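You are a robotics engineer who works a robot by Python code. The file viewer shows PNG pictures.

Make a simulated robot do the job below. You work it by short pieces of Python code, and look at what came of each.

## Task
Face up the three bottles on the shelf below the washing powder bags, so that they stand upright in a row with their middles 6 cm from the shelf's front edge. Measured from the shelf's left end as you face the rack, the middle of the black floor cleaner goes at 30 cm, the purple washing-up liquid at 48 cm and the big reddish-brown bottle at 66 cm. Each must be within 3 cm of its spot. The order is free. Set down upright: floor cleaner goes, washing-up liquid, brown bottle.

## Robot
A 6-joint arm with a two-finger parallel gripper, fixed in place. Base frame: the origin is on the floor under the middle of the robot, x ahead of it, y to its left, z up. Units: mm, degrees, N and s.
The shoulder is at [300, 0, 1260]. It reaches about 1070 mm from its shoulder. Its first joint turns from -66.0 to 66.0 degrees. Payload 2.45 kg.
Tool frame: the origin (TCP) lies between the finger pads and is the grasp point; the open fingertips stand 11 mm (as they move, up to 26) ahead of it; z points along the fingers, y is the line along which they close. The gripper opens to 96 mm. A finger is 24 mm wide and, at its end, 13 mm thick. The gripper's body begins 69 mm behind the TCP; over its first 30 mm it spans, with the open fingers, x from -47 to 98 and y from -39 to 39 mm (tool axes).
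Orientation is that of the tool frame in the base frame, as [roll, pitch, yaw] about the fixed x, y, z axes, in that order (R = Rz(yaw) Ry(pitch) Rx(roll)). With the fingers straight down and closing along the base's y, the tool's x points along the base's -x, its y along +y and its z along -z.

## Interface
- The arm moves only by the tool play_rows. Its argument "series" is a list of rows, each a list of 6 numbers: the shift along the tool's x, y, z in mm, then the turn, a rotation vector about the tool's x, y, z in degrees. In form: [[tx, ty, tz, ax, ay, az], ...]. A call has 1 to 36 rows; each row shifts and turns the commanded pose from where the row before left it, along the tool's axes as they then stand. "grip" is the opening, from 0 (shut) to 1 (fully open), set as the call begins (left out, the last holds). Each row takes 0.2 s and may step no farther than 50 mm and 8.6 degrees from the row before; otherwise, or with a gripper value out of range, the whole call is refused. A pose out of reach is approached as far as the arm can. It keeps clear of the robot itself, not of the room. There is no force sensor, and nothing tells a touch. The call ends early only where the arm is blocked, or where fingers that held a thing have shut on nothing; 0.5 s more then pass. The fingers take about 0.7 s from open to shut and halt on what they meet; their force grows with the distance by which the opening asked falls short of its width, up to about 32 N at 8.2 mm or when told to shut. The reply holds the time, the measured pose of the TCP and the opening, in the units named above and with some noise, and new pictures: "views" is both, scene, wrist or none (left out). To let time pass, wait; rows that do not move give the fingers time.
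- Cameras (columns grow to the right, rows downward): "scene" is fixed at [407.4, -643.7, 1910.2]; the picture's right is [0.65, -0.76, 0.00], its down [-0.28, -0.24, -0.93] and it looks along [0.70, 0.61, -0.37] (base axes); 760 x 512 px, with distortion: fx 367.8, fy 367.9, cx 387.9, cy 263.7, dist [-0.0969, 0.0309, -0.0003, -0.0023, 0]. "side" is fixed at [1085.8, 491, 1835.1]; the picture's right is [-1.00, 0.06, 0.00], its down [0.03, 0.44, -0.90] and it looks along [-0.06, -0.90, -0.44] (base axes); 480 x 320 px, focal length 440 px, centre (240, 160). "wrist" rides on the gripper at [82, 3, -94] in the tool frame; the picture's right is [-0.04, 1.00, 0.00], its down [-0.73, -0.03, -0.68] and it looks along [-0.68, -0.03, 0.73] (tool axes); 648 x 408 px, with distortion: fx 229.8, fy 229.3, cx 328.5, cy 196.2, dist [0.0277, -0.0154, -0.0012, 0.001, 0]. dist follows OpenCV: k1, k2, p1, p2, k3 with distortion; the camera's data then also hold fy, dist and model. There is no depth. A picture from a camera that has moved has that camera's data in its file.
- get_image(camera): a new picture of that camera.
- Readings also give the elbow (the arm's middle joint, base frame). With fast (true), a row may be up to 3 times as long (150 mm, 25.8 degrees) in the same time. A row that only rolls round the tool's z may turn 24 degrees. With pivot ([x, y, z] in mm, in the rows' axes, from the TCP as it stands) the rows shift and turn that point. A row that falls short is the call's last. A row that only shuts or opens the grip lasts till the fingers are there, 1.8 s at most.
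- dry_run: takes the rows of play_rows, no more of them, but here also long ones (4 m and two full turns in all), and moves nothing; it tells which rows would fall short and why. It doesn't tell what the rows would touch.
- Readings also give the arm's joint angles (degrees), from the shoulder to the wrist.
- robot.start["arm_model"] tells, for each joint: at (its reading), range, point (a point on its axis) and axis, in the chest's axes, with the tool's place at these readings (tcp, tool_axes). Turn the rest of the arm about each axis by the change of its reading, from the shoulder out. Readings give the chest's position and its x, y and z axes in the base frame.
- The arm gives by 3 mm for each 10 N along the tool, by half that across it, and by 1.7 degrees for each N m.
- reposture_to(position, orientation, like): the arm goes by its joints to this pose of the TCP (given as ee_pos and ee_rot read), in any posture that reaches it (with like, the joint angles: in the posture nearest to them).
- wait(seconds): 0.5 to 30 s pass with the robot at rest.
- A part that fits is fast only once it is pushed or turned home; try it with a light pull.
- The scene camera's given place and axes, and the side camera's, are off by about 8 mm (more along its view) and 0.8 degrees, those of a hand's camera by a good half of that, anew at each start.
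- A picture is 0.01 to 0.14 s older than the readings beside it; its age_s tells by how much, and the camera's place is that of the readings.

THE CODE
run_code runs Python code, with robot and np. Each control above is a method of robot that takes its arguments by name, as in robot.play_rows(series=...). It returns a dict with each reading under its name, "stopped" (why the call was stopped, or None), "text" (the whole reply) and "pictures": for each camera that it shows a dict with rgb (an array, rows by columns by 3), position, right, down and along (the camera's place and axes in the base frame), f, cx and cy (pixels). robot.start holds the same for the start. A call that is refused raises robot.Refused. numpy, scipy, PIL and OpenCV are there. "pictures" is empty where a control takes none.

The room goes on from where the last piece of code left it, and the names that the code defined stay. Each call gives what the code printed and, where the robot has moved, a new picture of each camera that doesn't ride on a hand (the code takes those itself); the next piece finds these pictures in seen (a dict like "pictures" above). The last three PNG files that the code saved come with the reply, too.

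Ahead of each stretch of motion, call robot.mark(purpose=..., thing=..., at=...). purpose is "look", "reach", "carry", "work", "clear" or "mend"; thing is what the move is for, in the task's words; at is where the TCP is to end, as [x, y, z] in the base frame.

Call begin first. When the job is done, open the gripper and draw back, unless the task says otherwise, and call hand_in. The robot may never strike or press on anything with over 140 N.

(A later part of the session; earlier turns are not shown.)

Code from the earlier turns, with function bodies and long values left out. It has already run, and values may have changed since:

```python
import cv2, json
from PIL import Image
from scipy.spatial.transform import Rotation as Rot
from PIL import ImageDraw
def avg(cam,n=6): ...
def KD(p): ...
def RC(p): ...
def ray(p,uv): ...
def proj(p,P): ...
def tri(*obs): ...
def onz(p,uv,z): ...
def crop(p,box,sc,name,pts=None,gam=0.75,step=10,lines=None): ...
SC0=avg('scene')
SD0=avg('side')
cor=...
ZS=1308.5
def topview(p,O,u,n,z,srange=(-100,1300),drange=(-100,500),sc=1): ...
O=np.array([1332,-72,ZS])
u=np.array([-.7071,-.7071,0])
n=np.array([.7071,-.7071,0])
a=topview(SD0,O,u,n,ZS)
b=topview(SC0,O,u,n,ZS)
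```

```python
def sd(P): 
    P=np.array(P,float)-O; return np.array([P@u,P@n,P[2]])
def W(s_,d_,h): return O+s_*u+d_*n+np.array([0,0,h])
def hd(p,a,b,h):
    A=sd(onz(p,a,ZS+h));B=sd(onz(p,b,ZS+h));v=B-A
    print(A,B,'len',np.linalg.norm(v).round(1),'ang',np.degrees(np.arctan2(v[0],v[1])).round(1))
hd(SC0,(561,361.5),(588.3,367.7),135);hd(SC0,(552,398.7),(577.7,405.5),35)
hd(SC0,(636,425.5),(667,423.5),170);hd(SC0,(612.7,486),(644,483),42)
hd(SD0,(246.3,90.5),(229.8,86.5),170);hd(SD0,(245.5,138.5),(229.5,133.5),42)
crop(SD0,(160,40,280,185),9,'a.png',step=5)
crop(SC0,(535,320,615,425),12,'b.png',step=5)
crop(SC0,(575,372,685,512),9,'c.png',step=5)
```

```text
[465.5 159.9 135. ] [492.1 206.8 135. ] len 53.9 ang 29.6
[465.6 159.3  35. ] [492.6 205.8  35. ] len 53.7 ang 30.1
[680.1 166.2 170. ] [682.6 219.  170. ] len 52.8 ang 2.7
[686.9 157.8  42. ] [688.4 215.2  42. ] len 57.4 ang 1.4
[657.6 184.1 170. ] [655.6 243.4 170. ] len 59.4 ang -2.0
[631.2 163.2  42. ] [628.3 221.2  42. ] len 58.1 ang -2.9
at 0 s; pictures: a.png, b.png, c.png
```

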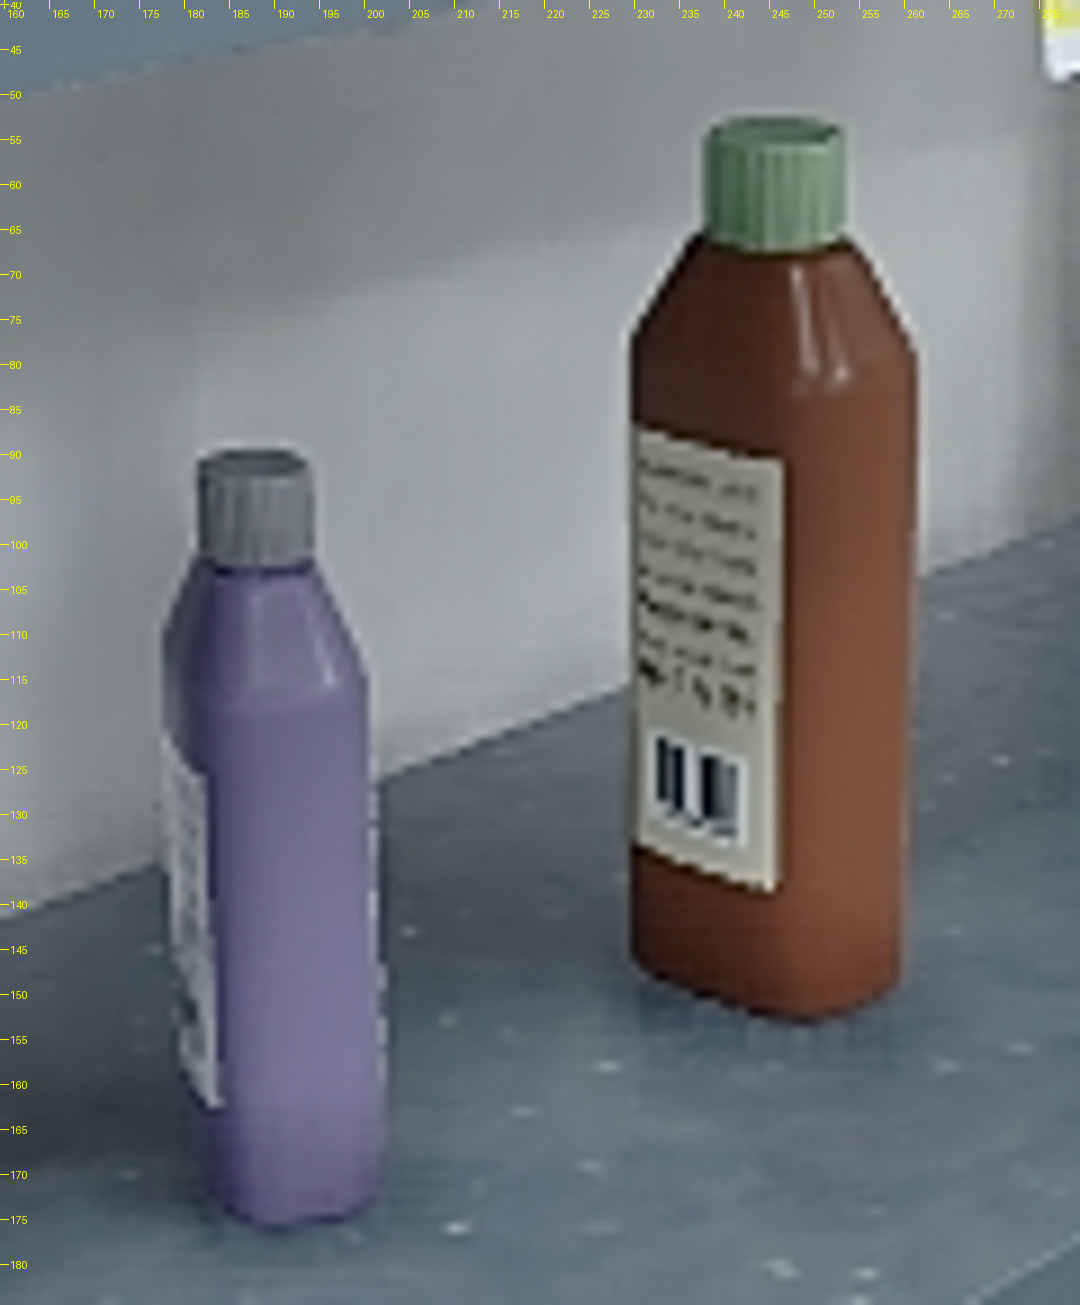

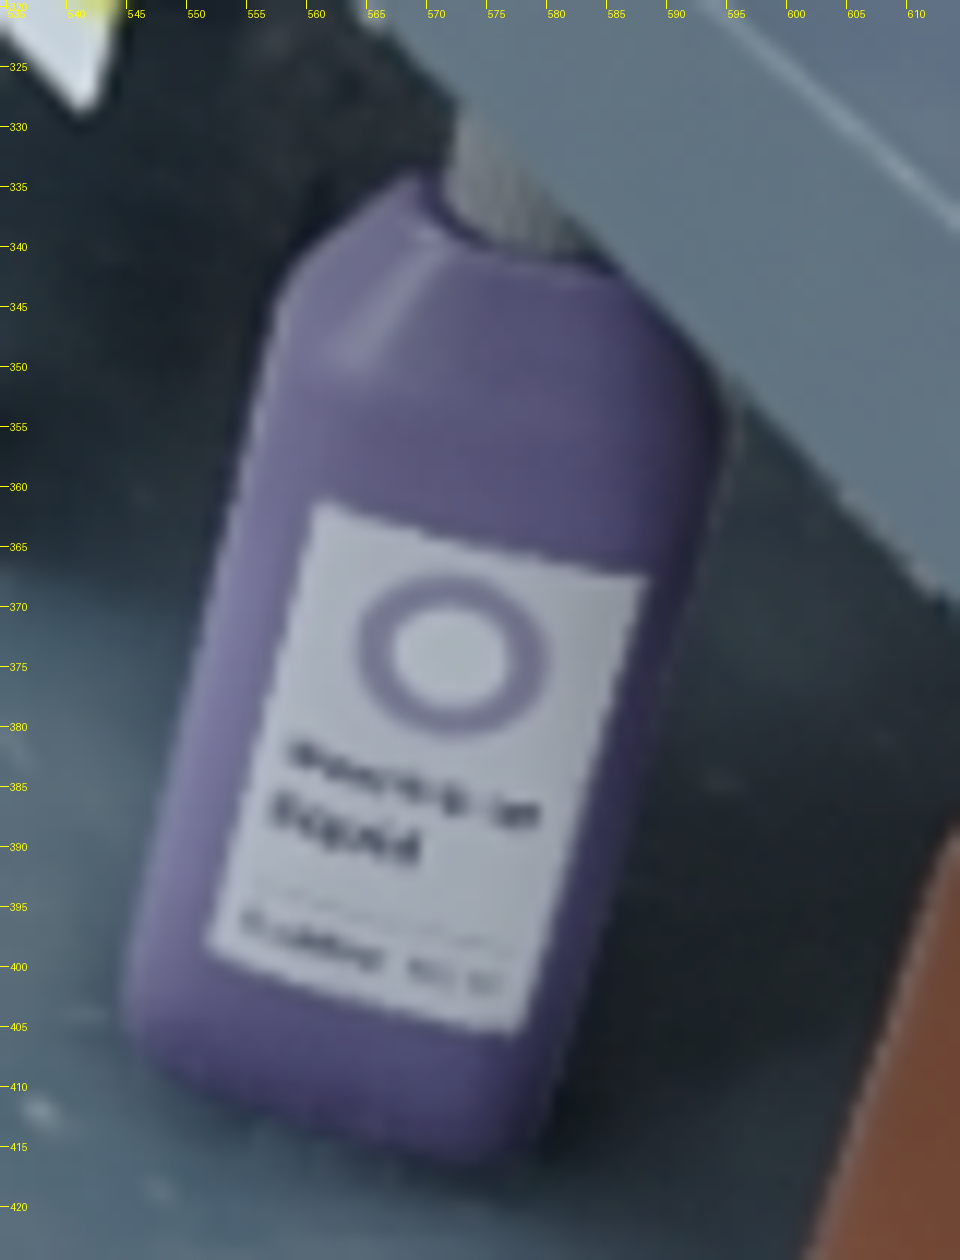

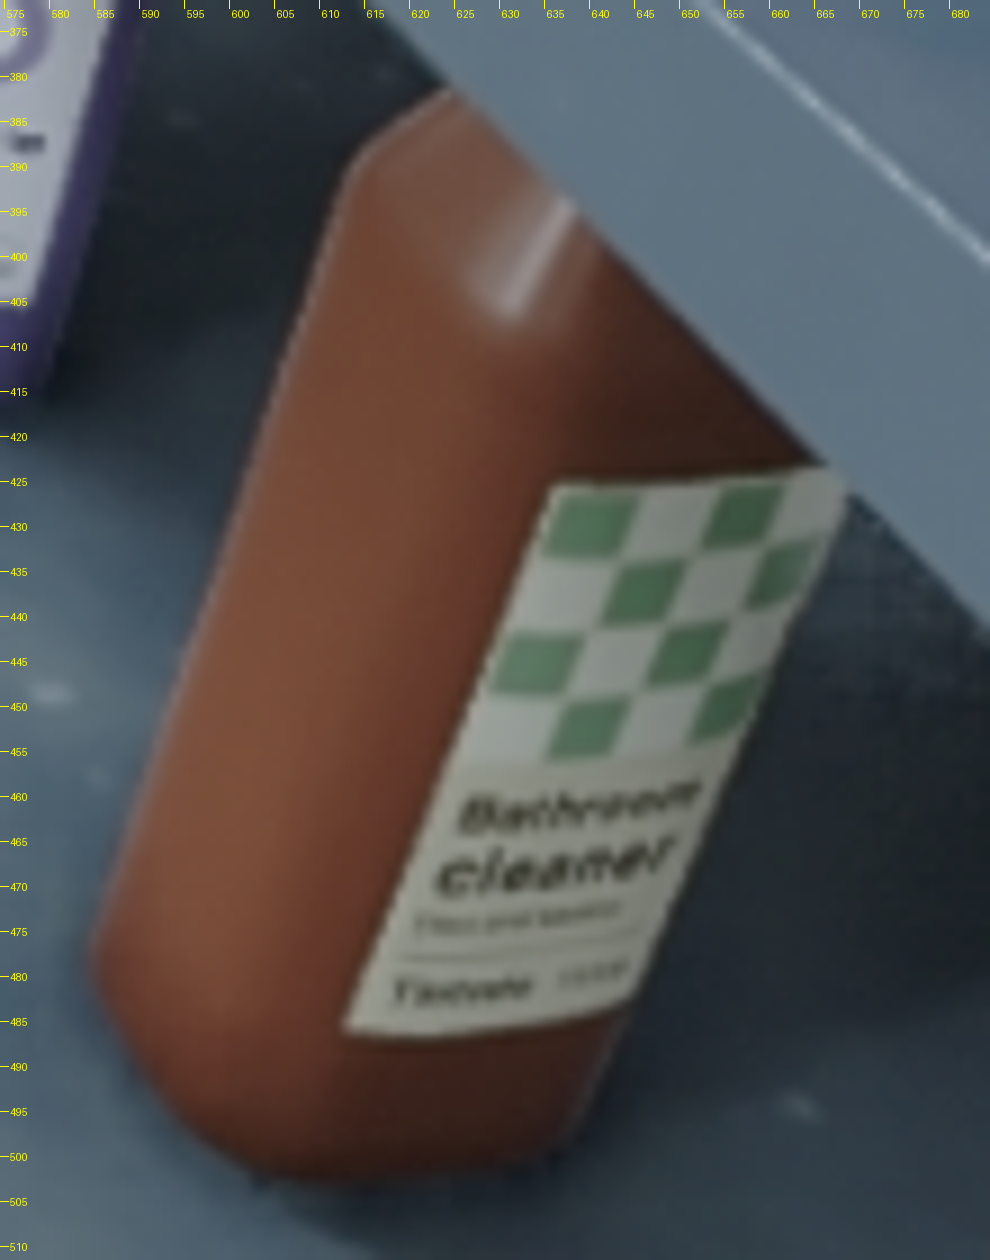

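```python
from scipy.optimize import least_squares
def ring(s0,d0,ang,a,b,h,e=3.,N=180):
    t=np.linspace(0,2*np.pi,N+1);x=a*np.sign(np.cos(t))*abs(np.cos(t))**(2/e);y=b*np.sign(np.sin(t))*abs(np.sin(t))**(2/e)
    A=np.radians(ang);S=s0+x*np.sin(A)+y*np.cos(A);D=d0+x*np.cos(A)-y*np.sin(A)
    return O+S[:,None]*u+D[:,None]*n+np.array([0,0,h])
def tang(p,uv,R,side):
    o,d=ray(p,uv);m=np.array([d[1],-d[0],0]);m/=np.linalg.norm(m) # to right
    v=(R-o)@m
    return v.min() if side=='L' else v.max()
sil={'purple':dict(x0=[458,197,30,37,21],e=3.5,ang=30,o=[(SC0,'L',[(557,347),(551,375),(545,401)]),(SC0,'R',[(595.5,356),(590,378),(580.5,410)]),(SD0,'L',[(177.5,112),(178,130),(179.3,155)]),(SD0,'R',[(200.4,116),(201.3,140),(202.3,165)])]),
'brown':dict(x0=[660,190,0,42,30],e=3.5,ang=0,o=[(SC0,'L',[(613,392),(599.5,433),(585,476)]),(SC0,'R',[(668.5,428),(655,457),(639,494)]),(SD0,'L',[(229.5,80),(229.5,110),(229.6,143)]),(SD0,'R',[(261.4,80),(260.5,115),(259.7,146)])]),
'black':dict(x0=[258,172,0,32,32],e=2,ang=0,o=[(SC0,'L',[(508,322),(504.5,350)]),(SC0,'R',[(534.5,324),(530,352)]),(SD0,'L',[(112.8,150),(115.5,175),(119,200)]),(SD0,'R',[(145,150),(147.5,175),(149.5,198)])])}
B={}
for k,v in sil.items():
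    def res(x):
        R=ring(*x,0,v['e']);r=[tang(p,q,R,sde) for p,sde,qs in v['o'] for q in qs]
        r+=[x[2]-v['ang'],(x[3]-x[4]-(v['x0'][3]-v['x0'][4]))*(5 if k=='black' else .3)]
        return r
    f=least_squares(res,v['x0']);B[k]=f.x;print(k,f.x,np.array(f.fun))
def height(p,uv,s_,d_):
    o,d=ray(p,uv);t=((W(s_,d_,0)-o)[:2]@d[:2])/(d[:2]@d[:2]);return sd(o+t*d)
for k,qs in {'black':[(125.5,120),(126.5,130),(128.7,149),(130,158),(132.7,184)],'purple':[(187.5,91),(188,101),(189,113)],'brown':[(245.5,54),(245.5,66),(245.5,78)]}.items():
    print(k,[height(SD0,q,*B[k][:2]) for q in qs])
L=lambda p:[proj(p,ring(*B[k],h,sil[k]['e'])) for k in B for h in (0,100,150)]
crop(SD0,(100,40,280,220),7,'a.png',lines=L(SD0));crop(SC0,(490,290,690,512),5,'b.png',lines=L(SC0))
am=robot.start['arm_model'];CP=np.array(robot.start['chest position']);CA=np.array(robot.start['chest axes']).T
def fk(q,pts=False):
    R=np.eye(3);t=np.zeros(3);Ps=[]
    for i in range(7):
        a=np.array(am['axis'][i]);p=np.array(am['point'][i]);Ps.append(CP+CA@(R@p+t))
        if i==2: continue
        r=Rot.from_rotvec(a/np.linalg.norm(a)*np.radians(q[i]-am['at'][i])).as_matrix()
        t=t+R@(p-r@p);R=R@r
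    P=CP+CA@(R@np.array(am['tcp'])+t);M=CA@R@np.array(am['tool_axes']).T
    return (P,M,Ps) if pts else (P,M)
print(fk(am['at']))
lo=np.array([r[0] for r in am['range']]);hi=np.array([r[1] for r in am['range']]);idx=[0,1,3,4,5,6]
def ik(P,M,q0,lim=False):
    def full(x): q=np.zeros(7);q[idx]=x;return q
    def r(x):
        p,m=fk(full(x));return np.r_[p-P,300*Rot.from_matrix(m@M.T).as_rotvec()]
    f=least_squares(r,np.array(q0,float)[idx],method='lm');return full(f.x),np.linalg.norm(f.fun)
def ori(yaw,pitch=0,up=True):
    a=np.radians(yaw);b=np.radians(pitch);h=n*np.cos(a)+u*np.sin(a);h/=np.linalg.norm(h);Z=np.array([0,0,1.])
    z=h*np.cos(b)-Z*np.sin(b);x=(Z*np.cos(b)+h*np.sin(b))*(1 if up else -1)
    return np.array([x,np.cross(z,x),z]).T
for k,yaws,h in [('black',[-30,-24,-15,-10,-5,0],110),('purple',[0,10,15,20,25,30],115),('brown',[-10,-5,0,5,10],140)]:
    for y in yaws:
        P=W(*B[k][:2],h);q,e=ik(P,ori(y),[30,90,0,40,np.sign(y+15)*20,-30,170]);print(k,y,q,round(e,1))
```

```text
purple [455.1 196.6  29.9  38.2  25.3] [ 0.2 -0.2 -0.1  0.4 -0.6  0.4 -1.4  0.3  1.3 -0.3 -0.   0.1 -0.1 -0.9]
brown [656.7 187.7   0.5  42.3  31.8] [-0.1  0.3  0.6 -1.5  0.2  0.6 -1.1 -0.2  0.6 -0.1  0.3  0.7  0.5 -0.4]
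black [254.3 165.6  -0.   33.4  33.4] [ 1.2 -0.7  0.6 -1.  -1.3  0.4  0.4 -0.3 -0.1  0.8 -0.   0.1]
black [array([255.1, 165.1, 203.9]), array([254.7, 165.3, 181.8]), array([254.5, 165.5, 138.4]), array([254.9, 165.3, 117.2]), array([254. , 165.8,  53.7])]
purple [array([455.6, 196.2, 212.8]), array([455.5, 196.3, 187.8]), array([456.1, 195.7, 157. ])]
brown [array([657.1, 187.2, 268.8]), array([657.2, 187.1, 237. ]), array([657.3, 187. , 204.3])]
(array([1018.7,   66.6,  886.5]), array([[-1.,  0.,  0.],
       [ 0.,  1., -0.],
       [-0., -0., -1.]]))
black -30 [ 22.4  86.5   0.   30.6  15.8 -28.1 166. ] 0.0
black -24 [ 20.7  86.    0.   31.8  -0.5 -27.8 180.5] 0.0
black -15 [ 18.3  87.4   0.   28.8 -25.1 -28.5 202.4] 0.0
black -10 [ 17.   89.7   0.   23.8 -39.2 -29.3 215.4] 0.0
black -5 [ 15.8  95.5   0.   11.2 -57.4 -29.  233.8] 1.7
black 0 [ 14.7  95.3   0.   11.2 -63.8 -33.5 239.3] 9.8
purple 0 [ 28.5  79.9   0.   46.5 -26.6 -39.5 201.1] 0.0
purple 10 [ 25.9  83.1   0.   39.1 -46.2 -42.3 217.7] 0.0
purple 15 [ 24.7  86.    0.   32.7 -55.9 -44.2 226.6] 0.0
purple 20 [ 23.7  91.4   0.   20.8 -66.7 -46.  238.3] 0.0
purple 25 [ 22.9  95.7   0.   11.2 -74.7 -48.6 247.4] 9.0
purple 30 [ 22.2  95.5   0.   11.2 -77.4 -52.6 249.1] 21.4
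brown -10 [ 46.2  76.6   0.   58.6  15.6 -46.3 169.1] 0.0
brown -5 [ 44.7  76.2   0.   59.5   6.6 -45.9 175.4] 0.0
brown 0 [ 43.3  76.2   0.   59.7  -2.4 -45.9 181.7] 0.0
brown 5 [ 41.8  76.4   0.   59.1 -11.4 -46.1 188. ] 0.0
brown 10 [ 40.3  76.9   0.   57.9 -20.4 -46.6 194.3] 0.0
at 0 s; pictures: a.png, b.png
```

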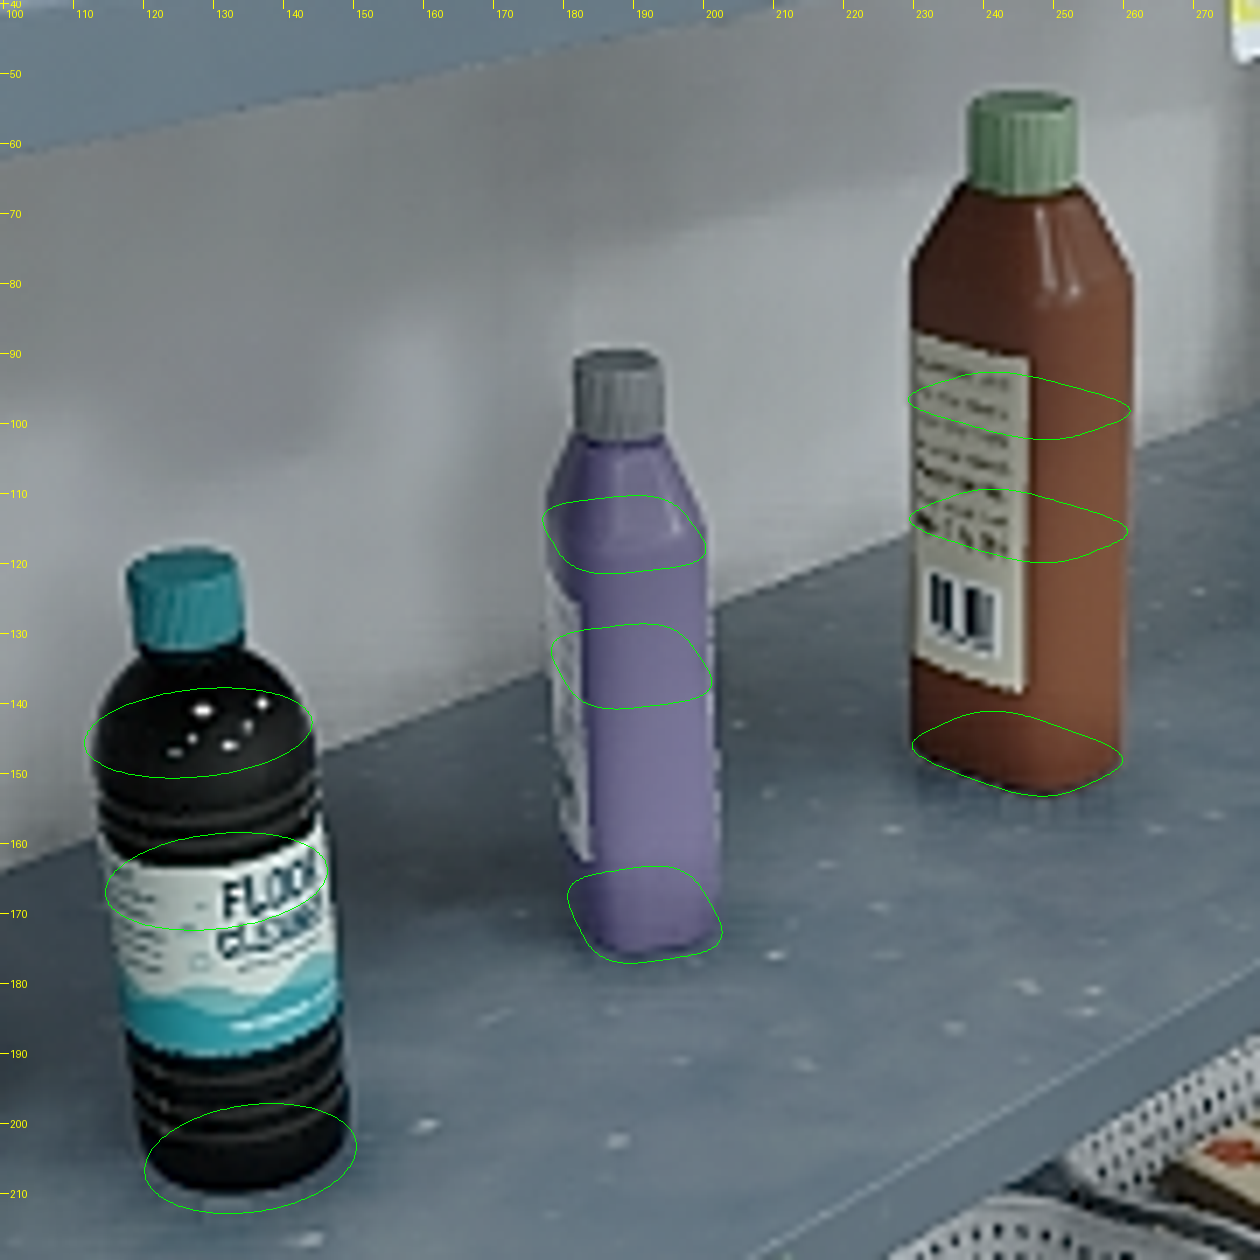

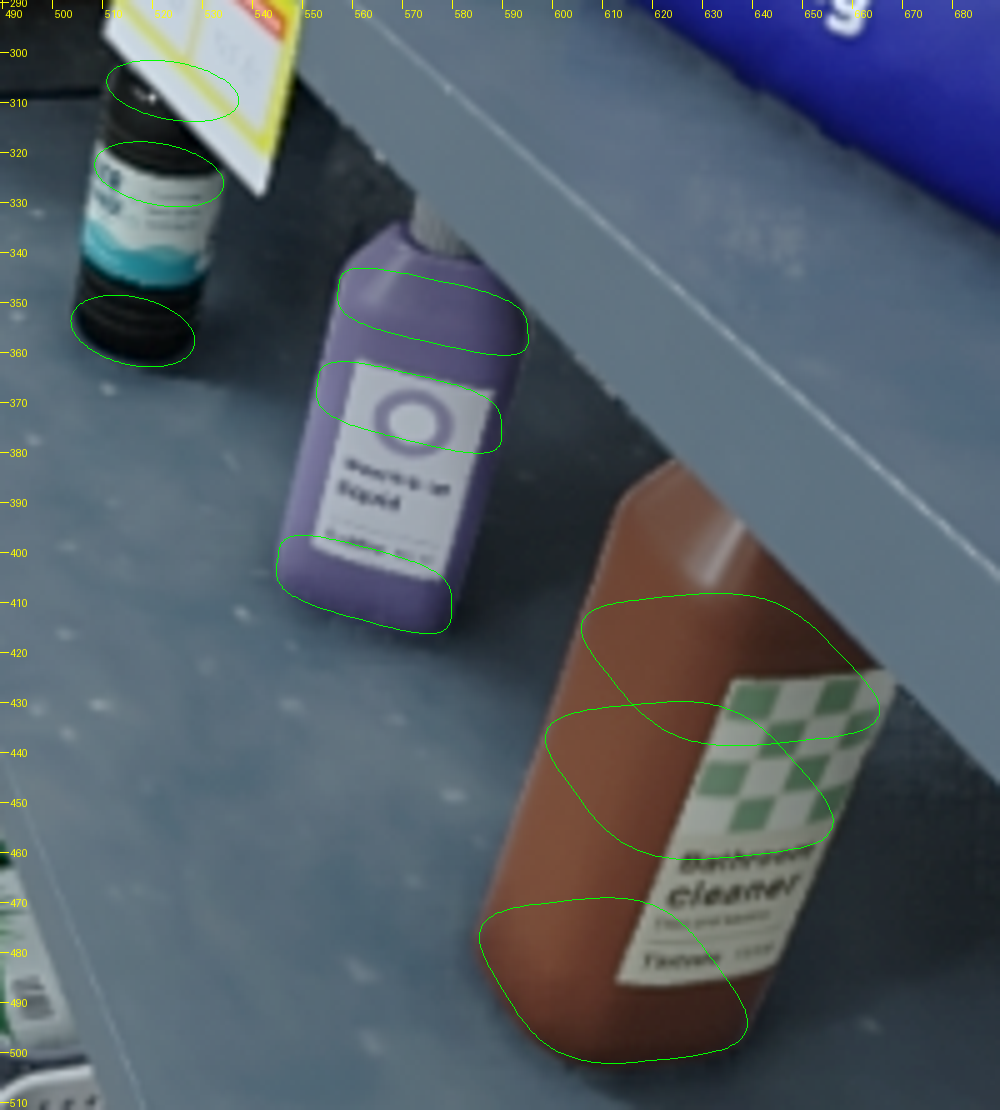

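```python
def pose(r): return np.array(r['ee_pos'],float),Rot.from_euler('xyz',r['ee_rot'],degrees=True).as_matrix()
def meas(N=6):
    rs=[robot.get_image(camera='side') for _ in range(N)]
    ps=[pose(r) for r in rs]
    return np.mean([p[0] for p in ps],0),Rot.from_matrix([p[1] for p in ps]).mean().as_matrix(),np.array(rs[-1]['joint angles'])
def rows(start,poses):
    P,M=start;out=[]
    for p,m in poses:
        out.append(np.r_[M.T@(p-P),Rot.from_matrix(M.T@m).as_rotvec(degrees=True)].tolist());P,M=p,m
    return out
def prof(N,ramp=.25):
    t=(np.arange(N)+.5)/N;v=np.minimum(1,np.minimum(t,1-t)/ramp);v=np.sin(v*np.pi/2);return np.cumsum(v)/v.sum()
def mx(R): R=np.array(R);return len(R),np.linalg.norm(R[:,:3],axis=1).max().round(1),np.linalg.norm(R[:,3:],axis=1).max().round(1)
P0,M0,q0=meas();print(P0,Rot.from_matrix(M0).as_euler('xyz',degrees=True),q0)
for d_,y in [(-80,12),(-80,16),(-40,14),(0,12),(60,10),(60,12),(100,9),(188,7)]:
    print(d_,y,ik(W(657-(188-d_)*np.tan(np.radians(8)),d_,145),ori(y),[40,60,0,90,-20,-60,-170]))
Pa,Ma=W(619,-70,150),ori(16)
qa,e=ik(Pa,Ma,[40,60,0,90,-20,-60,-170])
p00,m00=fk(q0);path=[]
for t in prof(27,.2):
    q=q0+(qa-q0)*t;p,m,Ps=fk(q,True);p=p+(P0-p00)*(1-t);path.append((p,Rot.from_matrix(m).as_matrix()));print(sd(p),sd(Ps[5]),sd(Ps[3]))
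R1=rows((P0,M0),path);print(mx(R1));print(robot.dry_run(series=R1)['text'])
```

```text
Traceback (most recent call last):
  File "code7", line 15, in <module>
    P0,M0,q0=meas();print(P0,Rot.from_matrix(M0).as_euler('xyz',degrees=True),q0)
             ~~~~^^
  File "code7", line 5, in meas
    ps=[pose(r) for r in rs]
        ~~~~^^^
  File "code7", line 2, in pose
    def pose(r): return np.array(r['ee_pos'],float),Rot.from_euler('xyz',r['ee_rot'],degrees=True).as_matrix()
                                 ~^^^^^^^^^^
KeyError: 'ee_pos'
at 0 s; pictures: none, as the robot has not moved
```

```python
P0,M0=pose(robot.start);q0=np.array(am['at'])
for d_,y in [(-80,12),(-80,16),(-40,14),(0,12),(60,10),(60,12),(100,9),(188,7)]:
    print(d_,y,ik(W(657-(188-d_)*np.tan(np.radians(8)),d_,145),ori(y),[40,60,0,90,-20,-60,-170]))
Pa,Ma=W(619,-70,150),ori(16)
qa,e=ik(Pa,Ma,[40,60,0,90,-20,-60,-170])
p00,m00=fk(q0);path=[]
for t in prof(27,.2):
    q=q0+(qa-q0)*t;p,m,Ps=fk(q,True);p=p+(P0-p00)*(1-t);path.append((p,Rot.from_matrix(m).as_matrix()));print(sd(p),sd(Ps[5]),sd(Ps[3]))
R1=rows((P0,M0),path);print(mx(R1));print(robot.dry_run(series=R1)['text'])
```

```text
-80 12 (array([  32.6,   59.1,    0. ,  113.4,  -24.6,  -83.3, -176.9]), np.float64(3.1485653978088264e-13))
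-80 16 (array([  31. ,   59.4,    0. ,  112.3,  -30.2,  -82.8, -175.8]), np.float64(3.1685275068588084e-13))
-40 14 (array([  33.4,   60.6,    0. ,  106.5,  -26.2,  -78.4, -174.4]), np.float64(3.190170775789539e-13))
0 12 (array([  35.4,   62.2,    0. ,  100.2,  -22.5,  -73.7, -173.4]), np.float64(1.0860073180601977e-13))
60 10 (array([  37.8,   65.5,    0. ,   89.4,  -18.9,  -66.1, -172.1]), np.float64(4.0802435647437406e-13))
60 12 (array([  37.1,   65.7,    0. ,   88.9,  -21.8,  -66.2, -170.8]), np.float64(3.3320661201398617e-13))
100 9 (array([  39. ,   68.3,    0. ,   81.1,  -17.3,  -60.6, -171.3]), np.float64(4.849313695085213e-13))
188 7 (array([  41.2,   77.1,    0. ,   58.2,  -15. ,  -46.3, -169.5]), np.float64(5.215222235592164e-13))
[ 122.8 -316.4 -421.6] [ 125.7 -317.7 -197.6] [ 413.  -557.6 -329.8]
[ 125.6 -305.1 -413.2] [ 132.  -312.  -189.3] [ 414.6 -553.7 -328.1]
[ 130.7 -287.5 -399.5] [ 142.2 -303.3 -176.4] [ 417.2 -547.5 -325.5]
[ 138.3 -265.2 -381.5] [ 155.7 -292.8 -160. ] [ 420.9 -539.6 -322.2]
[ 148.4 -240.6 -360.3] [ 171.8 -281.7 -141.6] [ 425.3 -530.7 -318.4]
[ 160.6 -216.  -337.6] [ 189.  -271.3 -122.9] [ 430.2 -521.6 -314.4]
[ 174.4 -192.3 -314.2] [ 207.  -261.9 -104.4] [ 435.5 -512.6 -310.4]
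[ 190.  -169.8 -290.1] [ 225.4 -253.6  -86.3] [ 441.1 -503.8 -306.3]
[ 207.1 -148.5 -265.4] [ 244.4 -246.4  -68.5] [ 447.  -495.1 -302.3]
[ 225.8 -128.6 -240.2] [ 263.8 -240.4  -51.2] [ 453.3 -486.5 -298.1]
[ 245.9 -110.3 -214.5] [ 283.5 -235.5  -34.2] [ 459.9 -478.1 -294. ]
[ 267.5  -93.6 -188.4] [ 303.5 -231.7  -17.6] [ 466.8 -469.9 -289.8]
[ 290.3  -78.8 -162. ] [ 323.7 -229.1   -1.5] [ 474.  -461.9 -285.6]
[ 314.3  -65.8 -135.3] [ 344.1 -227.6   14.1] [ 481.5 -454.1 -281.4]
[ 339.4  -54.9 -108.5] [ 364.5 -227.3   29.2] [ 489.4 -446.5 -277.1]
[365.4 -46.  -81.6] [ 384.9 -228.1   43.8] [ 497.5 -439.2 -272.8]
[392.3 -39.4 -54.7] [ 405.2 -230.    57.9] [ 505.9 -432.1 -268.5]
[419.8 -35.  -28. ] [ 425.3 -233.1   71.5] [ 514.5 -425.2 -264.2]
[447.8 -32.8  -1.4] [ 445.3 -237.2   84.4] [ 523.5 -418.6 -259.8]
[476.1 -33.   24.9] [ 464.9 -242.3   96.8] [ 532.7 -412.2 -255.4]
[504.7 -35.6  50.8] [ 484.3 -248.5  108.6] [ 542.1 -406.2 -251. ]
[533.3 -40.5  76.3] [ 503.2 -255.6  119.8] [ 551.8 -400.4 -246.5]
[560.8 -47.5 100.3] [ 521.1 -263.4  130. ] [ 561.4 -395.1 -242.2]
[584.8 -55.5 121. ] [ 536.4 -271.   138.5] [ 570.  -390.7 -238.4]
[603.3 -62.9 136.8] [ 548.1 -277.3  144.9] [ 576.8 -387.4 -235.4]
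[615.  -68.1 146.7] [ 555.4 -281.5  148.7] [ 581.2 -385.3 -233.4]
[619. -70. 150.] [ 557.9 -283.   150. ] [ 582.7 -384.6 -232.8]
(27, np.float64(38.7), np.float64(7.9))
would fall short: row 26 (row 26: joint 6 at its end (1 is at the shoulder); short by 6.0 mm and 2.0 degrees; another posture of the arm reaches the last pose)
at 0 s; pictures: scene, side
```

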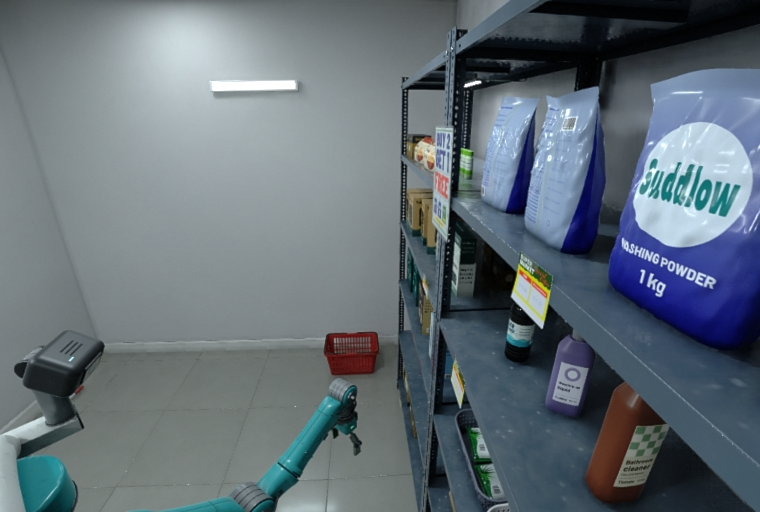

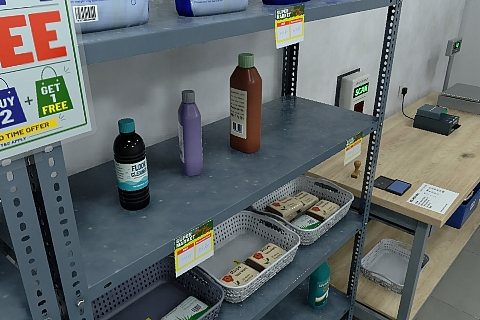

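```python
def rollz(M,a): return M@Rot.from_euler('z',a,degrees=True).as_matrix()
def bez(ctrl,ts):
    C=np.array(ctrl,float);tt=np.linspace(0,1,500)
    from math import comb
    k=len(C)-1;X=sum(comb(k,i)*((1-tt)**(k-i)*tt**i)[:,None]*C[i] for i in range(k+1))
    L=np.r_[0,np.cumsum(np.linalg.norm(np.diff(X[:,:3],axis=0),axis=1))];L/=L[-1]
    return np.array([np.interp(ts,L,X[:,j]) for j in range(C.shape[1])]).T
def chk(path,q,show=True):
    for p,m in path:
        q,e=ik(p,m,q);Ps=fk(q,True)[2]
        if show: print(sd(p),'wr',sd(Ps[5]),q[idx],round(e,1),'LIM' if ((q<lo-.01)|(q>hi+.01)).any() else '')
    return q
Pa,Ma=W(627,-85,150),rollz(ori(7),9)
qa,e=ik(Pa,Ma,[40,60,0,90,-20,-60,-170]);print(qa)
ts=prof(27,.2);X=bez([sd(P0),[270,-250,-170],[590,-200,150],sd(Pa)],ts)
path=[(W(*x),Rot.from_matrix(fk(q0+(qa-q0)*t)[1]).as_matrix()) for x,t in zip(X,ts)]
chk(path,q0)
R1=rows((P0,M0),path);print(mx(R1));print(robot.dry_run(series=R1)['text'])
```

```text
[  35.5   59.4    0.   115.2  -16.6  -84.9 -169.5]
[ 124.4 -319.1 -420.2] wr [ 126.  -321.  -198.6] [  -5.3   45.3   70.3   -0.1 -115.     4.5] 0.0 
[ 131.9 -315.7 -407.6] wr [ 137.6 -322.5 -186.2] [  -4.8   44.6   73.6   -0.4 -115.9    1.5] 0.0 LIM
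[ 144.  -310.5 -388. ] wr [ 155.8 -325.3 -167.3] [  -4.    43.7   78.4   -1.  -117.2   -3.2] 0.0 LIM
[ 159.9 -304.  -363.2] wr [ 179.1 -329.5 -143.9] [  -3.    42.8   84.    -1.8 -118.6   -9.4] 0.0 LIM
[ 178.7 -296.9 -335.4] wr [ 205.3 -334.8 -118.7] [  -1.8   42.1   89.7   -2.8 -119.9  -16.5] 0.0 LIM
[ 198.6 -289.8 -306.9] wr [ 232.  -340.9  -93.9] [  -0.5   41.7   95.1   -3.9 -121.1  -24.1] 0.0 LIM
[ 219.  -282.8 -278.7] wr [ 258.3 -347.3  -70.4] [   0.8   41.6   99.9   -5.2 -122.   -31.8] 0.0 LIM
[ 239.9 -275.9 -250.9] wr [ 283.9 -354.   -48.2] [   2.1   41.7  104.3   -6.4 -122.7  -39.7] 0.0 LIM
[ 261.3 -269.  -223.3] wr [ 308.8 -360.7  -27.3] [   3.5   42.2  108.3   -7.8 -123.1  -47.7] 0.0 LIM
[ 282.9 -262.2 -196.1] wr [ 333.  -367.4   -7.5] [   5.    42.8  111.8   -9.1 -123.4  -55.8] 0.0 LIM
[ 305.  -255.3 -169.1] wr [ 356.3 -373.7   11.1] [   6.5   43.7  115.   -10.4 -123.5  -64. ] 0.0 LIM
[ 327.3 -248.3 -142.4] wr [ 378.9 -379.6   28.5] [   8.1   44.7  117.7  -11.7 -123.4  -72.3] 0.0 LIM
[ 349.9 -241.2 -115.9] wr [ 400.6 -384.9   45. ] [   9.8   45.9  120.1  -12.9 -123.   -80.6] 0.0 LIM
[ 372.8 -233.9  -89.8] wr [ 421.5 -389.4   60.3] [  11.6   47.3  122.1  -13.9 -122.4  -88.9] 0.0 LIM
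[ 395.9 -226.3  -64. ] wr [ 441.7 -392.9   74.8] [  13.5   48.7  123.7  -14.8 -121.4  -97.2] 0.0 LIM
[ 419.2 -218.3  -38.4] wr [ 461.  -395.3   88.2] [  15.4   50.2  125.   -15.5 -120.2 -105.3] 0.0 LIM
[ 442.8 -209.9  -13.3] wr [ 479.7 -396.3  100.8] [  17.5   51.7  125.9  -15.9 -118.6 -113.3] 0.0 LIM
[ 466.6 -200.9   11.5] wr [ 497.6 -395.8  112.5] [  19.7   53.2  126.4  -16.2 -116.7 -121.1] 0.0 LIM
[ 490.5 -191.2   35.9] wr [ 515.  -393.4  123.2] [  22.    54.6  126.5  -16.3 -114.3 -128.8] 0.0 
[ 514.6 -180.5   59.6] wr [ 531.8 -388.9  133.1] [  24.3   56.   126.2  -16.2 -111.4 -136.2] 0.0 
[ 538.8 -168.5   82.7] wr [ 548.  -381.8  141.9] [  26.7   57.2  125.4  -16.  -108.  -143.4] 0.0 
[ 562.9 -154.5  104.6] wr [ 563.7 -371.6  149.4] [  29.2   58.3  124.1  -15.8 -104.  -150.4] 0.0 
[ 585.9 -138.4  124.2] wr [ 578.2 -357.7  154.9] [  31.5   59.2  122.3  -15.6  -99.3 -156.9] 0.0 
[ 605.3 -120.5  139. ] wr [ 589.8 -340.8  157.2] [  33.5   59.7  120.   -15.6  -94.4 -162.4] 0.0 
[ 618.6 -103.   147.3] wr [ 596.9 -323.4  155.7] [  34.8   59.7  117.7  -15.8  -89.7 -166.4] 0.0 
[625.2 -89.8 149.8] wr [ 599.6 -309.9  152. ] [  35.4   59.5  115.9  -16.3  -86.2 -168.7] 0.0 
[627. -85. 150.] wr [ 600.  -304.9  150. ] [  35.5   59.4  115.2  -16.6  -84.9 -169.5] 0.0 
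(27, np.float64(35.5), np.float64(7.9))
would fall short: row 2, 3, 4, 5, 6, 7, 8, 9, 10, 11, 12, 13, 14, 15, 16, 17, 18, 19, 20, 21, 22, 23, 24, 25 (row 2: joint 5 at its end (1 is at the shoulder); short by 9.0 mm and 1.0 degrees; another posture of the arm reaches the last pose)
at 0 s; pictures: scene, side
```

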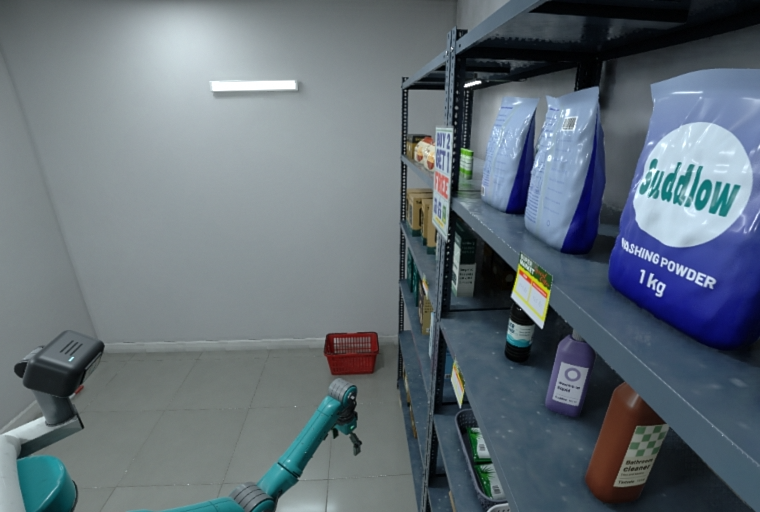

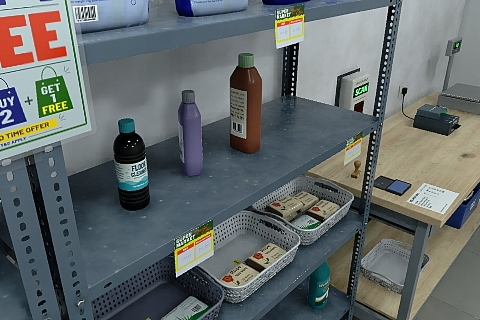

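```python
path=[]
for t in prof(26,.2):
    q=q0+(qa-q0)*t+4*t*(1-t)*np.array([-2,-4,0,17,0,0,0]);p,m=fk(q);path.append((p+(P0-p00)*(1-t),Rot.from_matrix(m).as_matrix()))
chk(path,q0)
R1=rows((P0,M0),path);print(mx(R1));print(robot.dry_run(series=R1)['text'])
```

```text
[ 122.5 -316.6 -419.6] wr [ 125.2 -319.5 -198.1] [  -5.3   45.5   69.9   -0.1 -114.4    4.3] 0.0 
[ 124.7 -306.1 -405.3] wr [ 134.7 -316.8 -184.2] [  -4.6   45.5   72.1   -0.5 -113.9    0.9] 0.0 
[ 129.4 -290.2 -382.7] wr [ 150.2 -313.2 -163.3] [  -3.6   45.4   75.5   -1.  -113.    -4.5] 0.0 
[ 137.5 -271.1 -353.8] wr [ 170.7 -309.8 -138.2] [  -2.2   45.4   79.6   -1.6 -111.8  -11.4] 0.0 
[ 149.2 -251.  -321.4] wr [ 194.6 -307.2 -111.9] [  -0.7   45.5   83.9   -2.4 -110.5  -19.1] 0.0 
[ 163.9 -232.  -288.4] wr [ 219.6 -305.9  -87.1] [   0.9   45.6   88.1   -3.1 -109.2  -26.9] 0.0 
[ 180.9 -214.7 -256. ] wr [ 244.8 -305.6  -64.3] [   2.5   45.8   92.    -3.9 -107.8  -34.8] 0.0 
[ 200.  -198.9 -224.2] wr [ 270.  -306.2  -43.4] [   4.2   46.1   95.6   -4.6 -106.5  -42.7] 0.0 
[ 220.9 -184.7 -193.4] wr [ 294.9 -307.5  -24.4] [   5.9   46.4   98.9   -5.4 -105.2  -50.5] 0.0 
[ 243.4 -172.  -163.4] wr [ 319.4 -309.3   -7. ] [   7.6   46.8  101.9   -6.1 -103.8  -58.4] 0.0 
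[ 267.1 -160.6 -134.6] wr [ 343.4 -311.4    8.8] [   9.4   47.2  104.7   -6.9 -102.5  -66.3] 0.0 
[ 291.9 -150.6 -106.8] wr [ 366.6 -313.6   23.3] [  11.2   47.8  107.2   -7.6 -101.2  -74.1] 0.0 
[ 317.6 -141.7  -80.2] wr [ 389.1 -315.9   36.6] [ 13.   48.4 109.4  -8.4 -99.8 -82. ] 0.0 
[ 343.9 -133.8  -54.7] wr [ 410.8 -317.9   48.9] [ 14.8  49.  111.3  -9.1 -98.5 -89.9] 0.0 
[ 370.8 -126.8  -30.4] wr [ 431.8 -319.6   60.4] [ 16.7  49.7 113.   -9.8 -97.1 -97.7] 0.0 
[ 398.1 -120.7   -7.1] wr [ 452.  -320.8   71.1] [  18.7   50.5  114.3  -10.6  -95.8 -105.6] 0.0 
[ 425.6 -115.1   15.2] wr [ 471.6 -321.5   81.3] [  20.6   51.4  115.4  -11.3  -94.5 -113.5] 0.0 
[ 453.3 -110.1   36.5] wr [ 490.5 -321.6   91.2] [  22.6   52.3  116.2  -12.1  -93.1 -121.3] 0.0 
[ 481.3 -105.5   56.9] wr [ 509.  -320.9  100.8] [  24.6   53.3  116.8  -12.8  -91.8 -129.2] 0.0 
[ 509.3 -101.2   76.5] wr [ 527.  -319.5  110.3] [  26.7   54.4  117.1  -13.5  -90.4 -137.1] 0.0 
[537.5 -97.1  95.3] wr [ 544.8 -317.3  119.7] [  28.8   55.5  117.1  -14.3  -89.1 -144.9] 0.0 
[565.3 -93.3 113.1] wr [ 562.  -314.3  129. ] [  30.9   56.7  116.8  -15.   -87.8 -152.6] 0.0 
[590.2 -89.9 128.4] wr [ 577.4 -310.9  137.5] [  32.7   57.7  116.3  -15.6  -86.6 -159.5] 0.0 
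[609.9 -87.3 140.1] wr [ 589.5 -307.9  144.2] [  34.2   58.6  115.8  -16.1  -85.7 -164.9] 0.0 
[622.6 -85.6 147.5] wr [ 597.3 -305.7  148.5] [  35.2   59.2  115.4  -16.4  -85.1 -168.3] 0.0 
[627. -85. 150.] wr [ 600.  -304.9  150. ] [  35.5   59.4  115.2  -16.6  -84.9 -169.5] 0.0 
(26, np.float64(40.7), np.float64(8.2))
every row is in reach
at 0 s; pictures: scene, side
```

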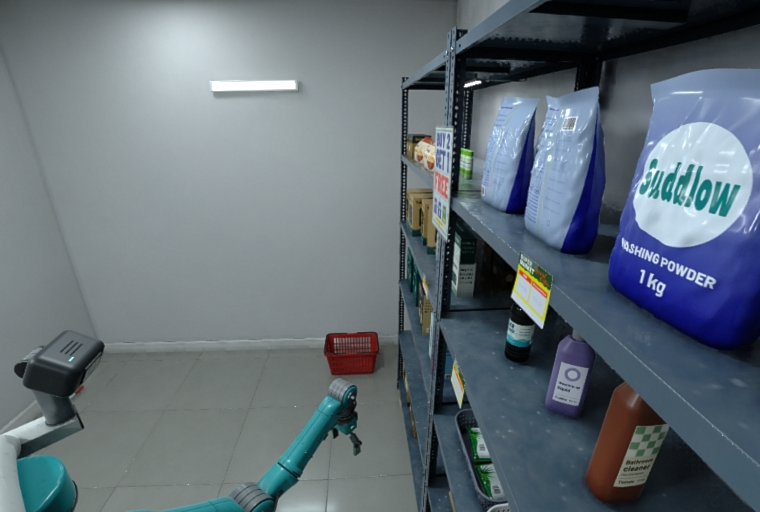

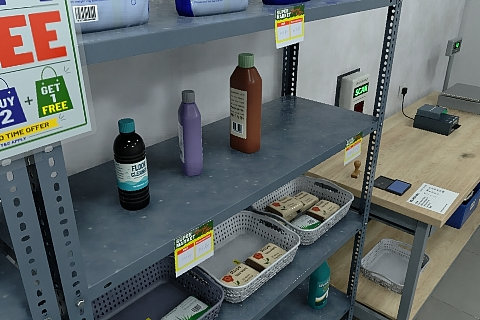

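```python
CMD=(P0,M0);LOG=[]
def play(path,grip=None):
    global CMD,Q,last
    R=rows(CMD,path);kw={} if grip is None else {'grip':grip}
    r=robot.play_rows(series=R,**kw);CMD=path[-1];Q=np.array(r['joint angles']);last=r
    p,m=pose(r);print(r['text']);print('stopped',r['stopped'],'sd',sd(p),'err',p-CMD[0],Rot.from_matrix(CMD[1].T@m).as_rotvec(degrees=True))
    LOG.append(r);return r
robot.mark(purpose='reach',thing='big reddish-brown bottle',at=W(657,188,145).round().tolist())
r=play(path,1)
W1=avg('wrist');SC1=avg('scene');SD1=avg('side');T1=pose(r)
crop(W1,(0,0,648,408),2,'a.png',lines=L(W1)+[proj(W1,[W(s_,0,0) for s_ in range(350,1000,20)])],step=50)
```

```text
time_s: 6.4
ee_pos: [828.5, -457.9, 1458.6]
ee_rot: [-91.8, -80.9, -140.5]
opening: 96.0
joint angles: [35.8, 59.8, 0.0, 115.2, -16.6, -85.4, -169.4]
elbow: [629.0, -235.9, 1072.5]
joints allow a turn about the tool's z of: [340.0, 0.0]
chest position: [302.5, -0.1, 1258.8]
chest axes: [[1.0, 0.0, -0.0019], [0.0, 1.0, 0.0005], [0.0019, -0.0005, 1.0]]
stopped None sd [628.9 -83.2 150.1] err [-0.  -2.7  0.1] [-0.3 -0.2  0.1]
at 6 s; pictures: scene, side, a.png
```

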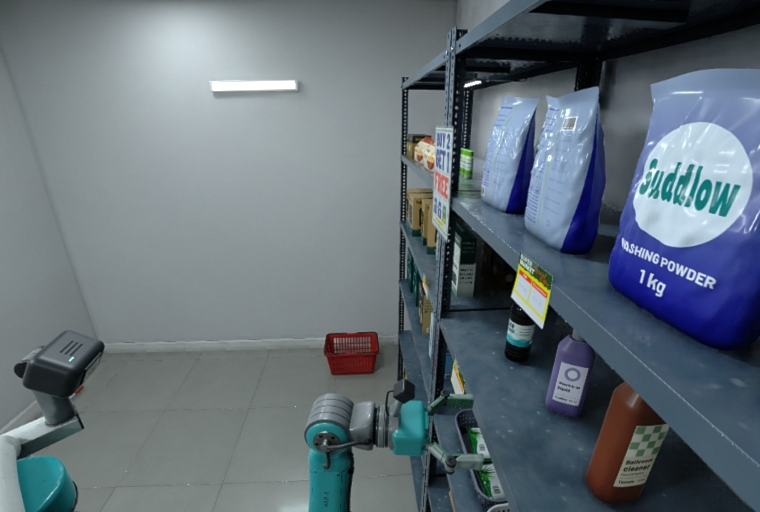

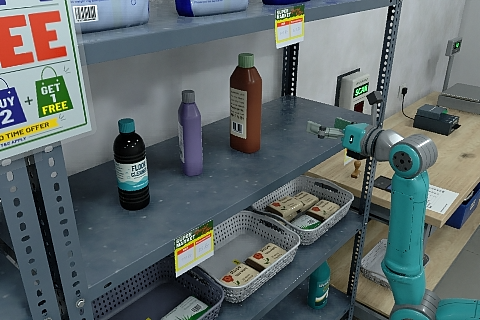

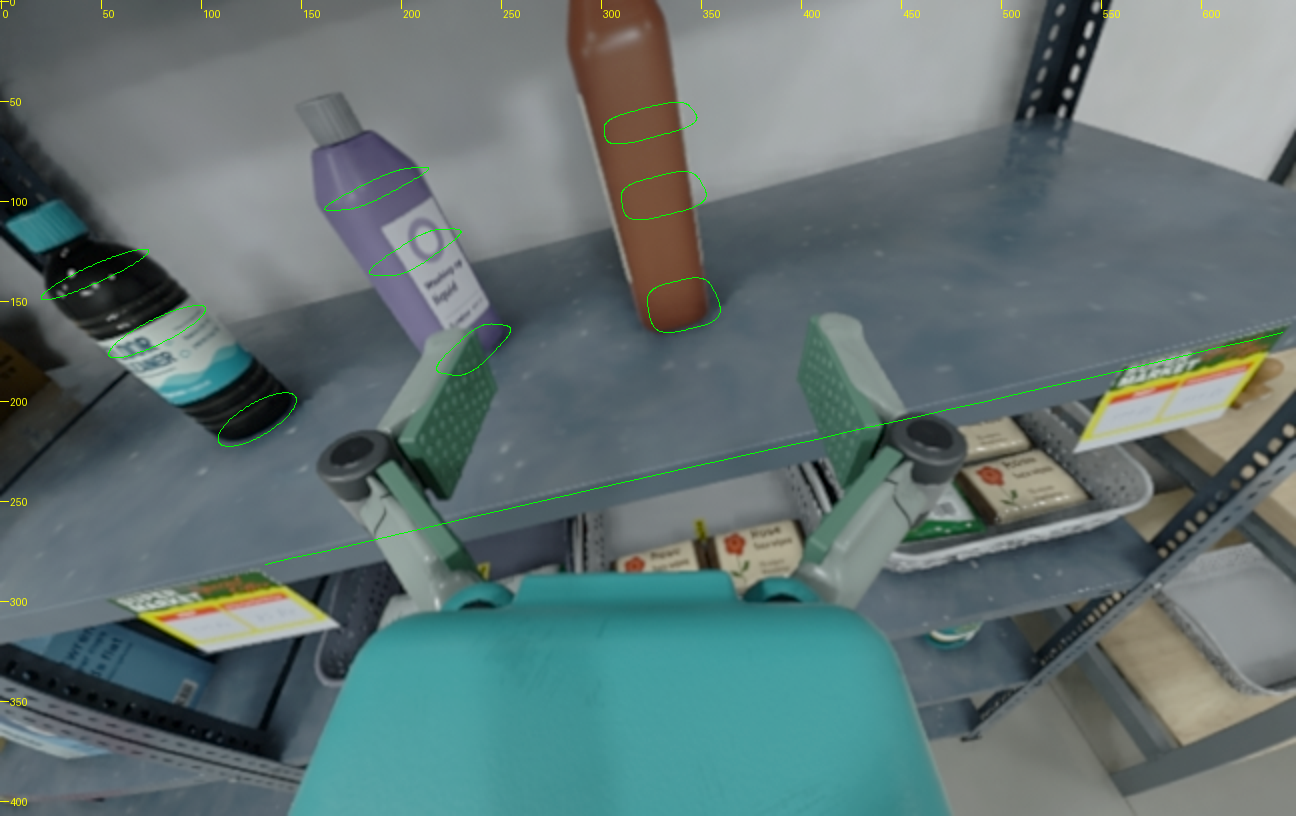

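```python
def tp(T,pts): return T[0]+np.array(pts,float)@T[1].T
tips=[[12,48,11],[-12,48,11],[12,-48,11],[-12,-48,11]]
crop(SC1,(380,372,500,482),10,'a.png',pts=proj(SC1,tp(T1,tips)),step=5);print(proj(SC1,tp(T1,tips)))
crop(SD1,(298,85,398,160),12,'b.png',pts=proj(SD1,tp(T1,tips)),step=5);print(proj(SD1,tp(T1,tips)))
crop(W1,(90,130,500,300),4,'c.png',pts=proj(W1,tp(T1,tips)),step=10);print(proj(W1,tp(T1,tips)))
print(T1[1].T@(W1['position']-T1[0]),(RC(W1)@T1[1]*1000))
for k,(a,b) in cor.items(): print(k,proj(W1,tri((SC0,a),(SD0,b))[0]))
```

```text
[[483.7 447.7]
 [481.4 456.8]
 [474.9 395.9]
 [473.  405. ]]
[[334.2 116.1]
 [332.3 125.6]
 [308.8 119.4]
 [307.  129.5]]
[[416.8 152.3]
 [407.9 186.4]
 [239.7 158. ]
 [251.4 190.8]]
[ 80.6   3.3 -95.9] [[ -37.9  999.3    0.7]
 [-733.3  -27.3 -679.3]
 [-678.7  -26.2  733.8]]
tagTL [[ 54.4 300.4]]
tagTR [[125.4 287. ]]
tagBR [[168.4 315.3]]
tagBL [[101.1 328.5]]
uBL [[526.9 423. ]]
uBR [[338.4 236. ]]
uTL [[1287318.4 1869736.9]]
uTR [[ 3006596.1 13827685.9]]
s1 [[144.4 214.6]]
s2 [[ 98.1 235.1]]
s3 [[150.5 234.6]]
s4 [[235.8 193.6]]
s5 [[254.9 225.3]]
s6 [[295.9 166.3]]
s7 [[ 61.9 226.7]]
s8 [[263. 233.]]
s9 [[252.4 239.9]]
corner [[-38.1 316.8]]
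at 6 s; pictures: a.png, b.png, c.png
```

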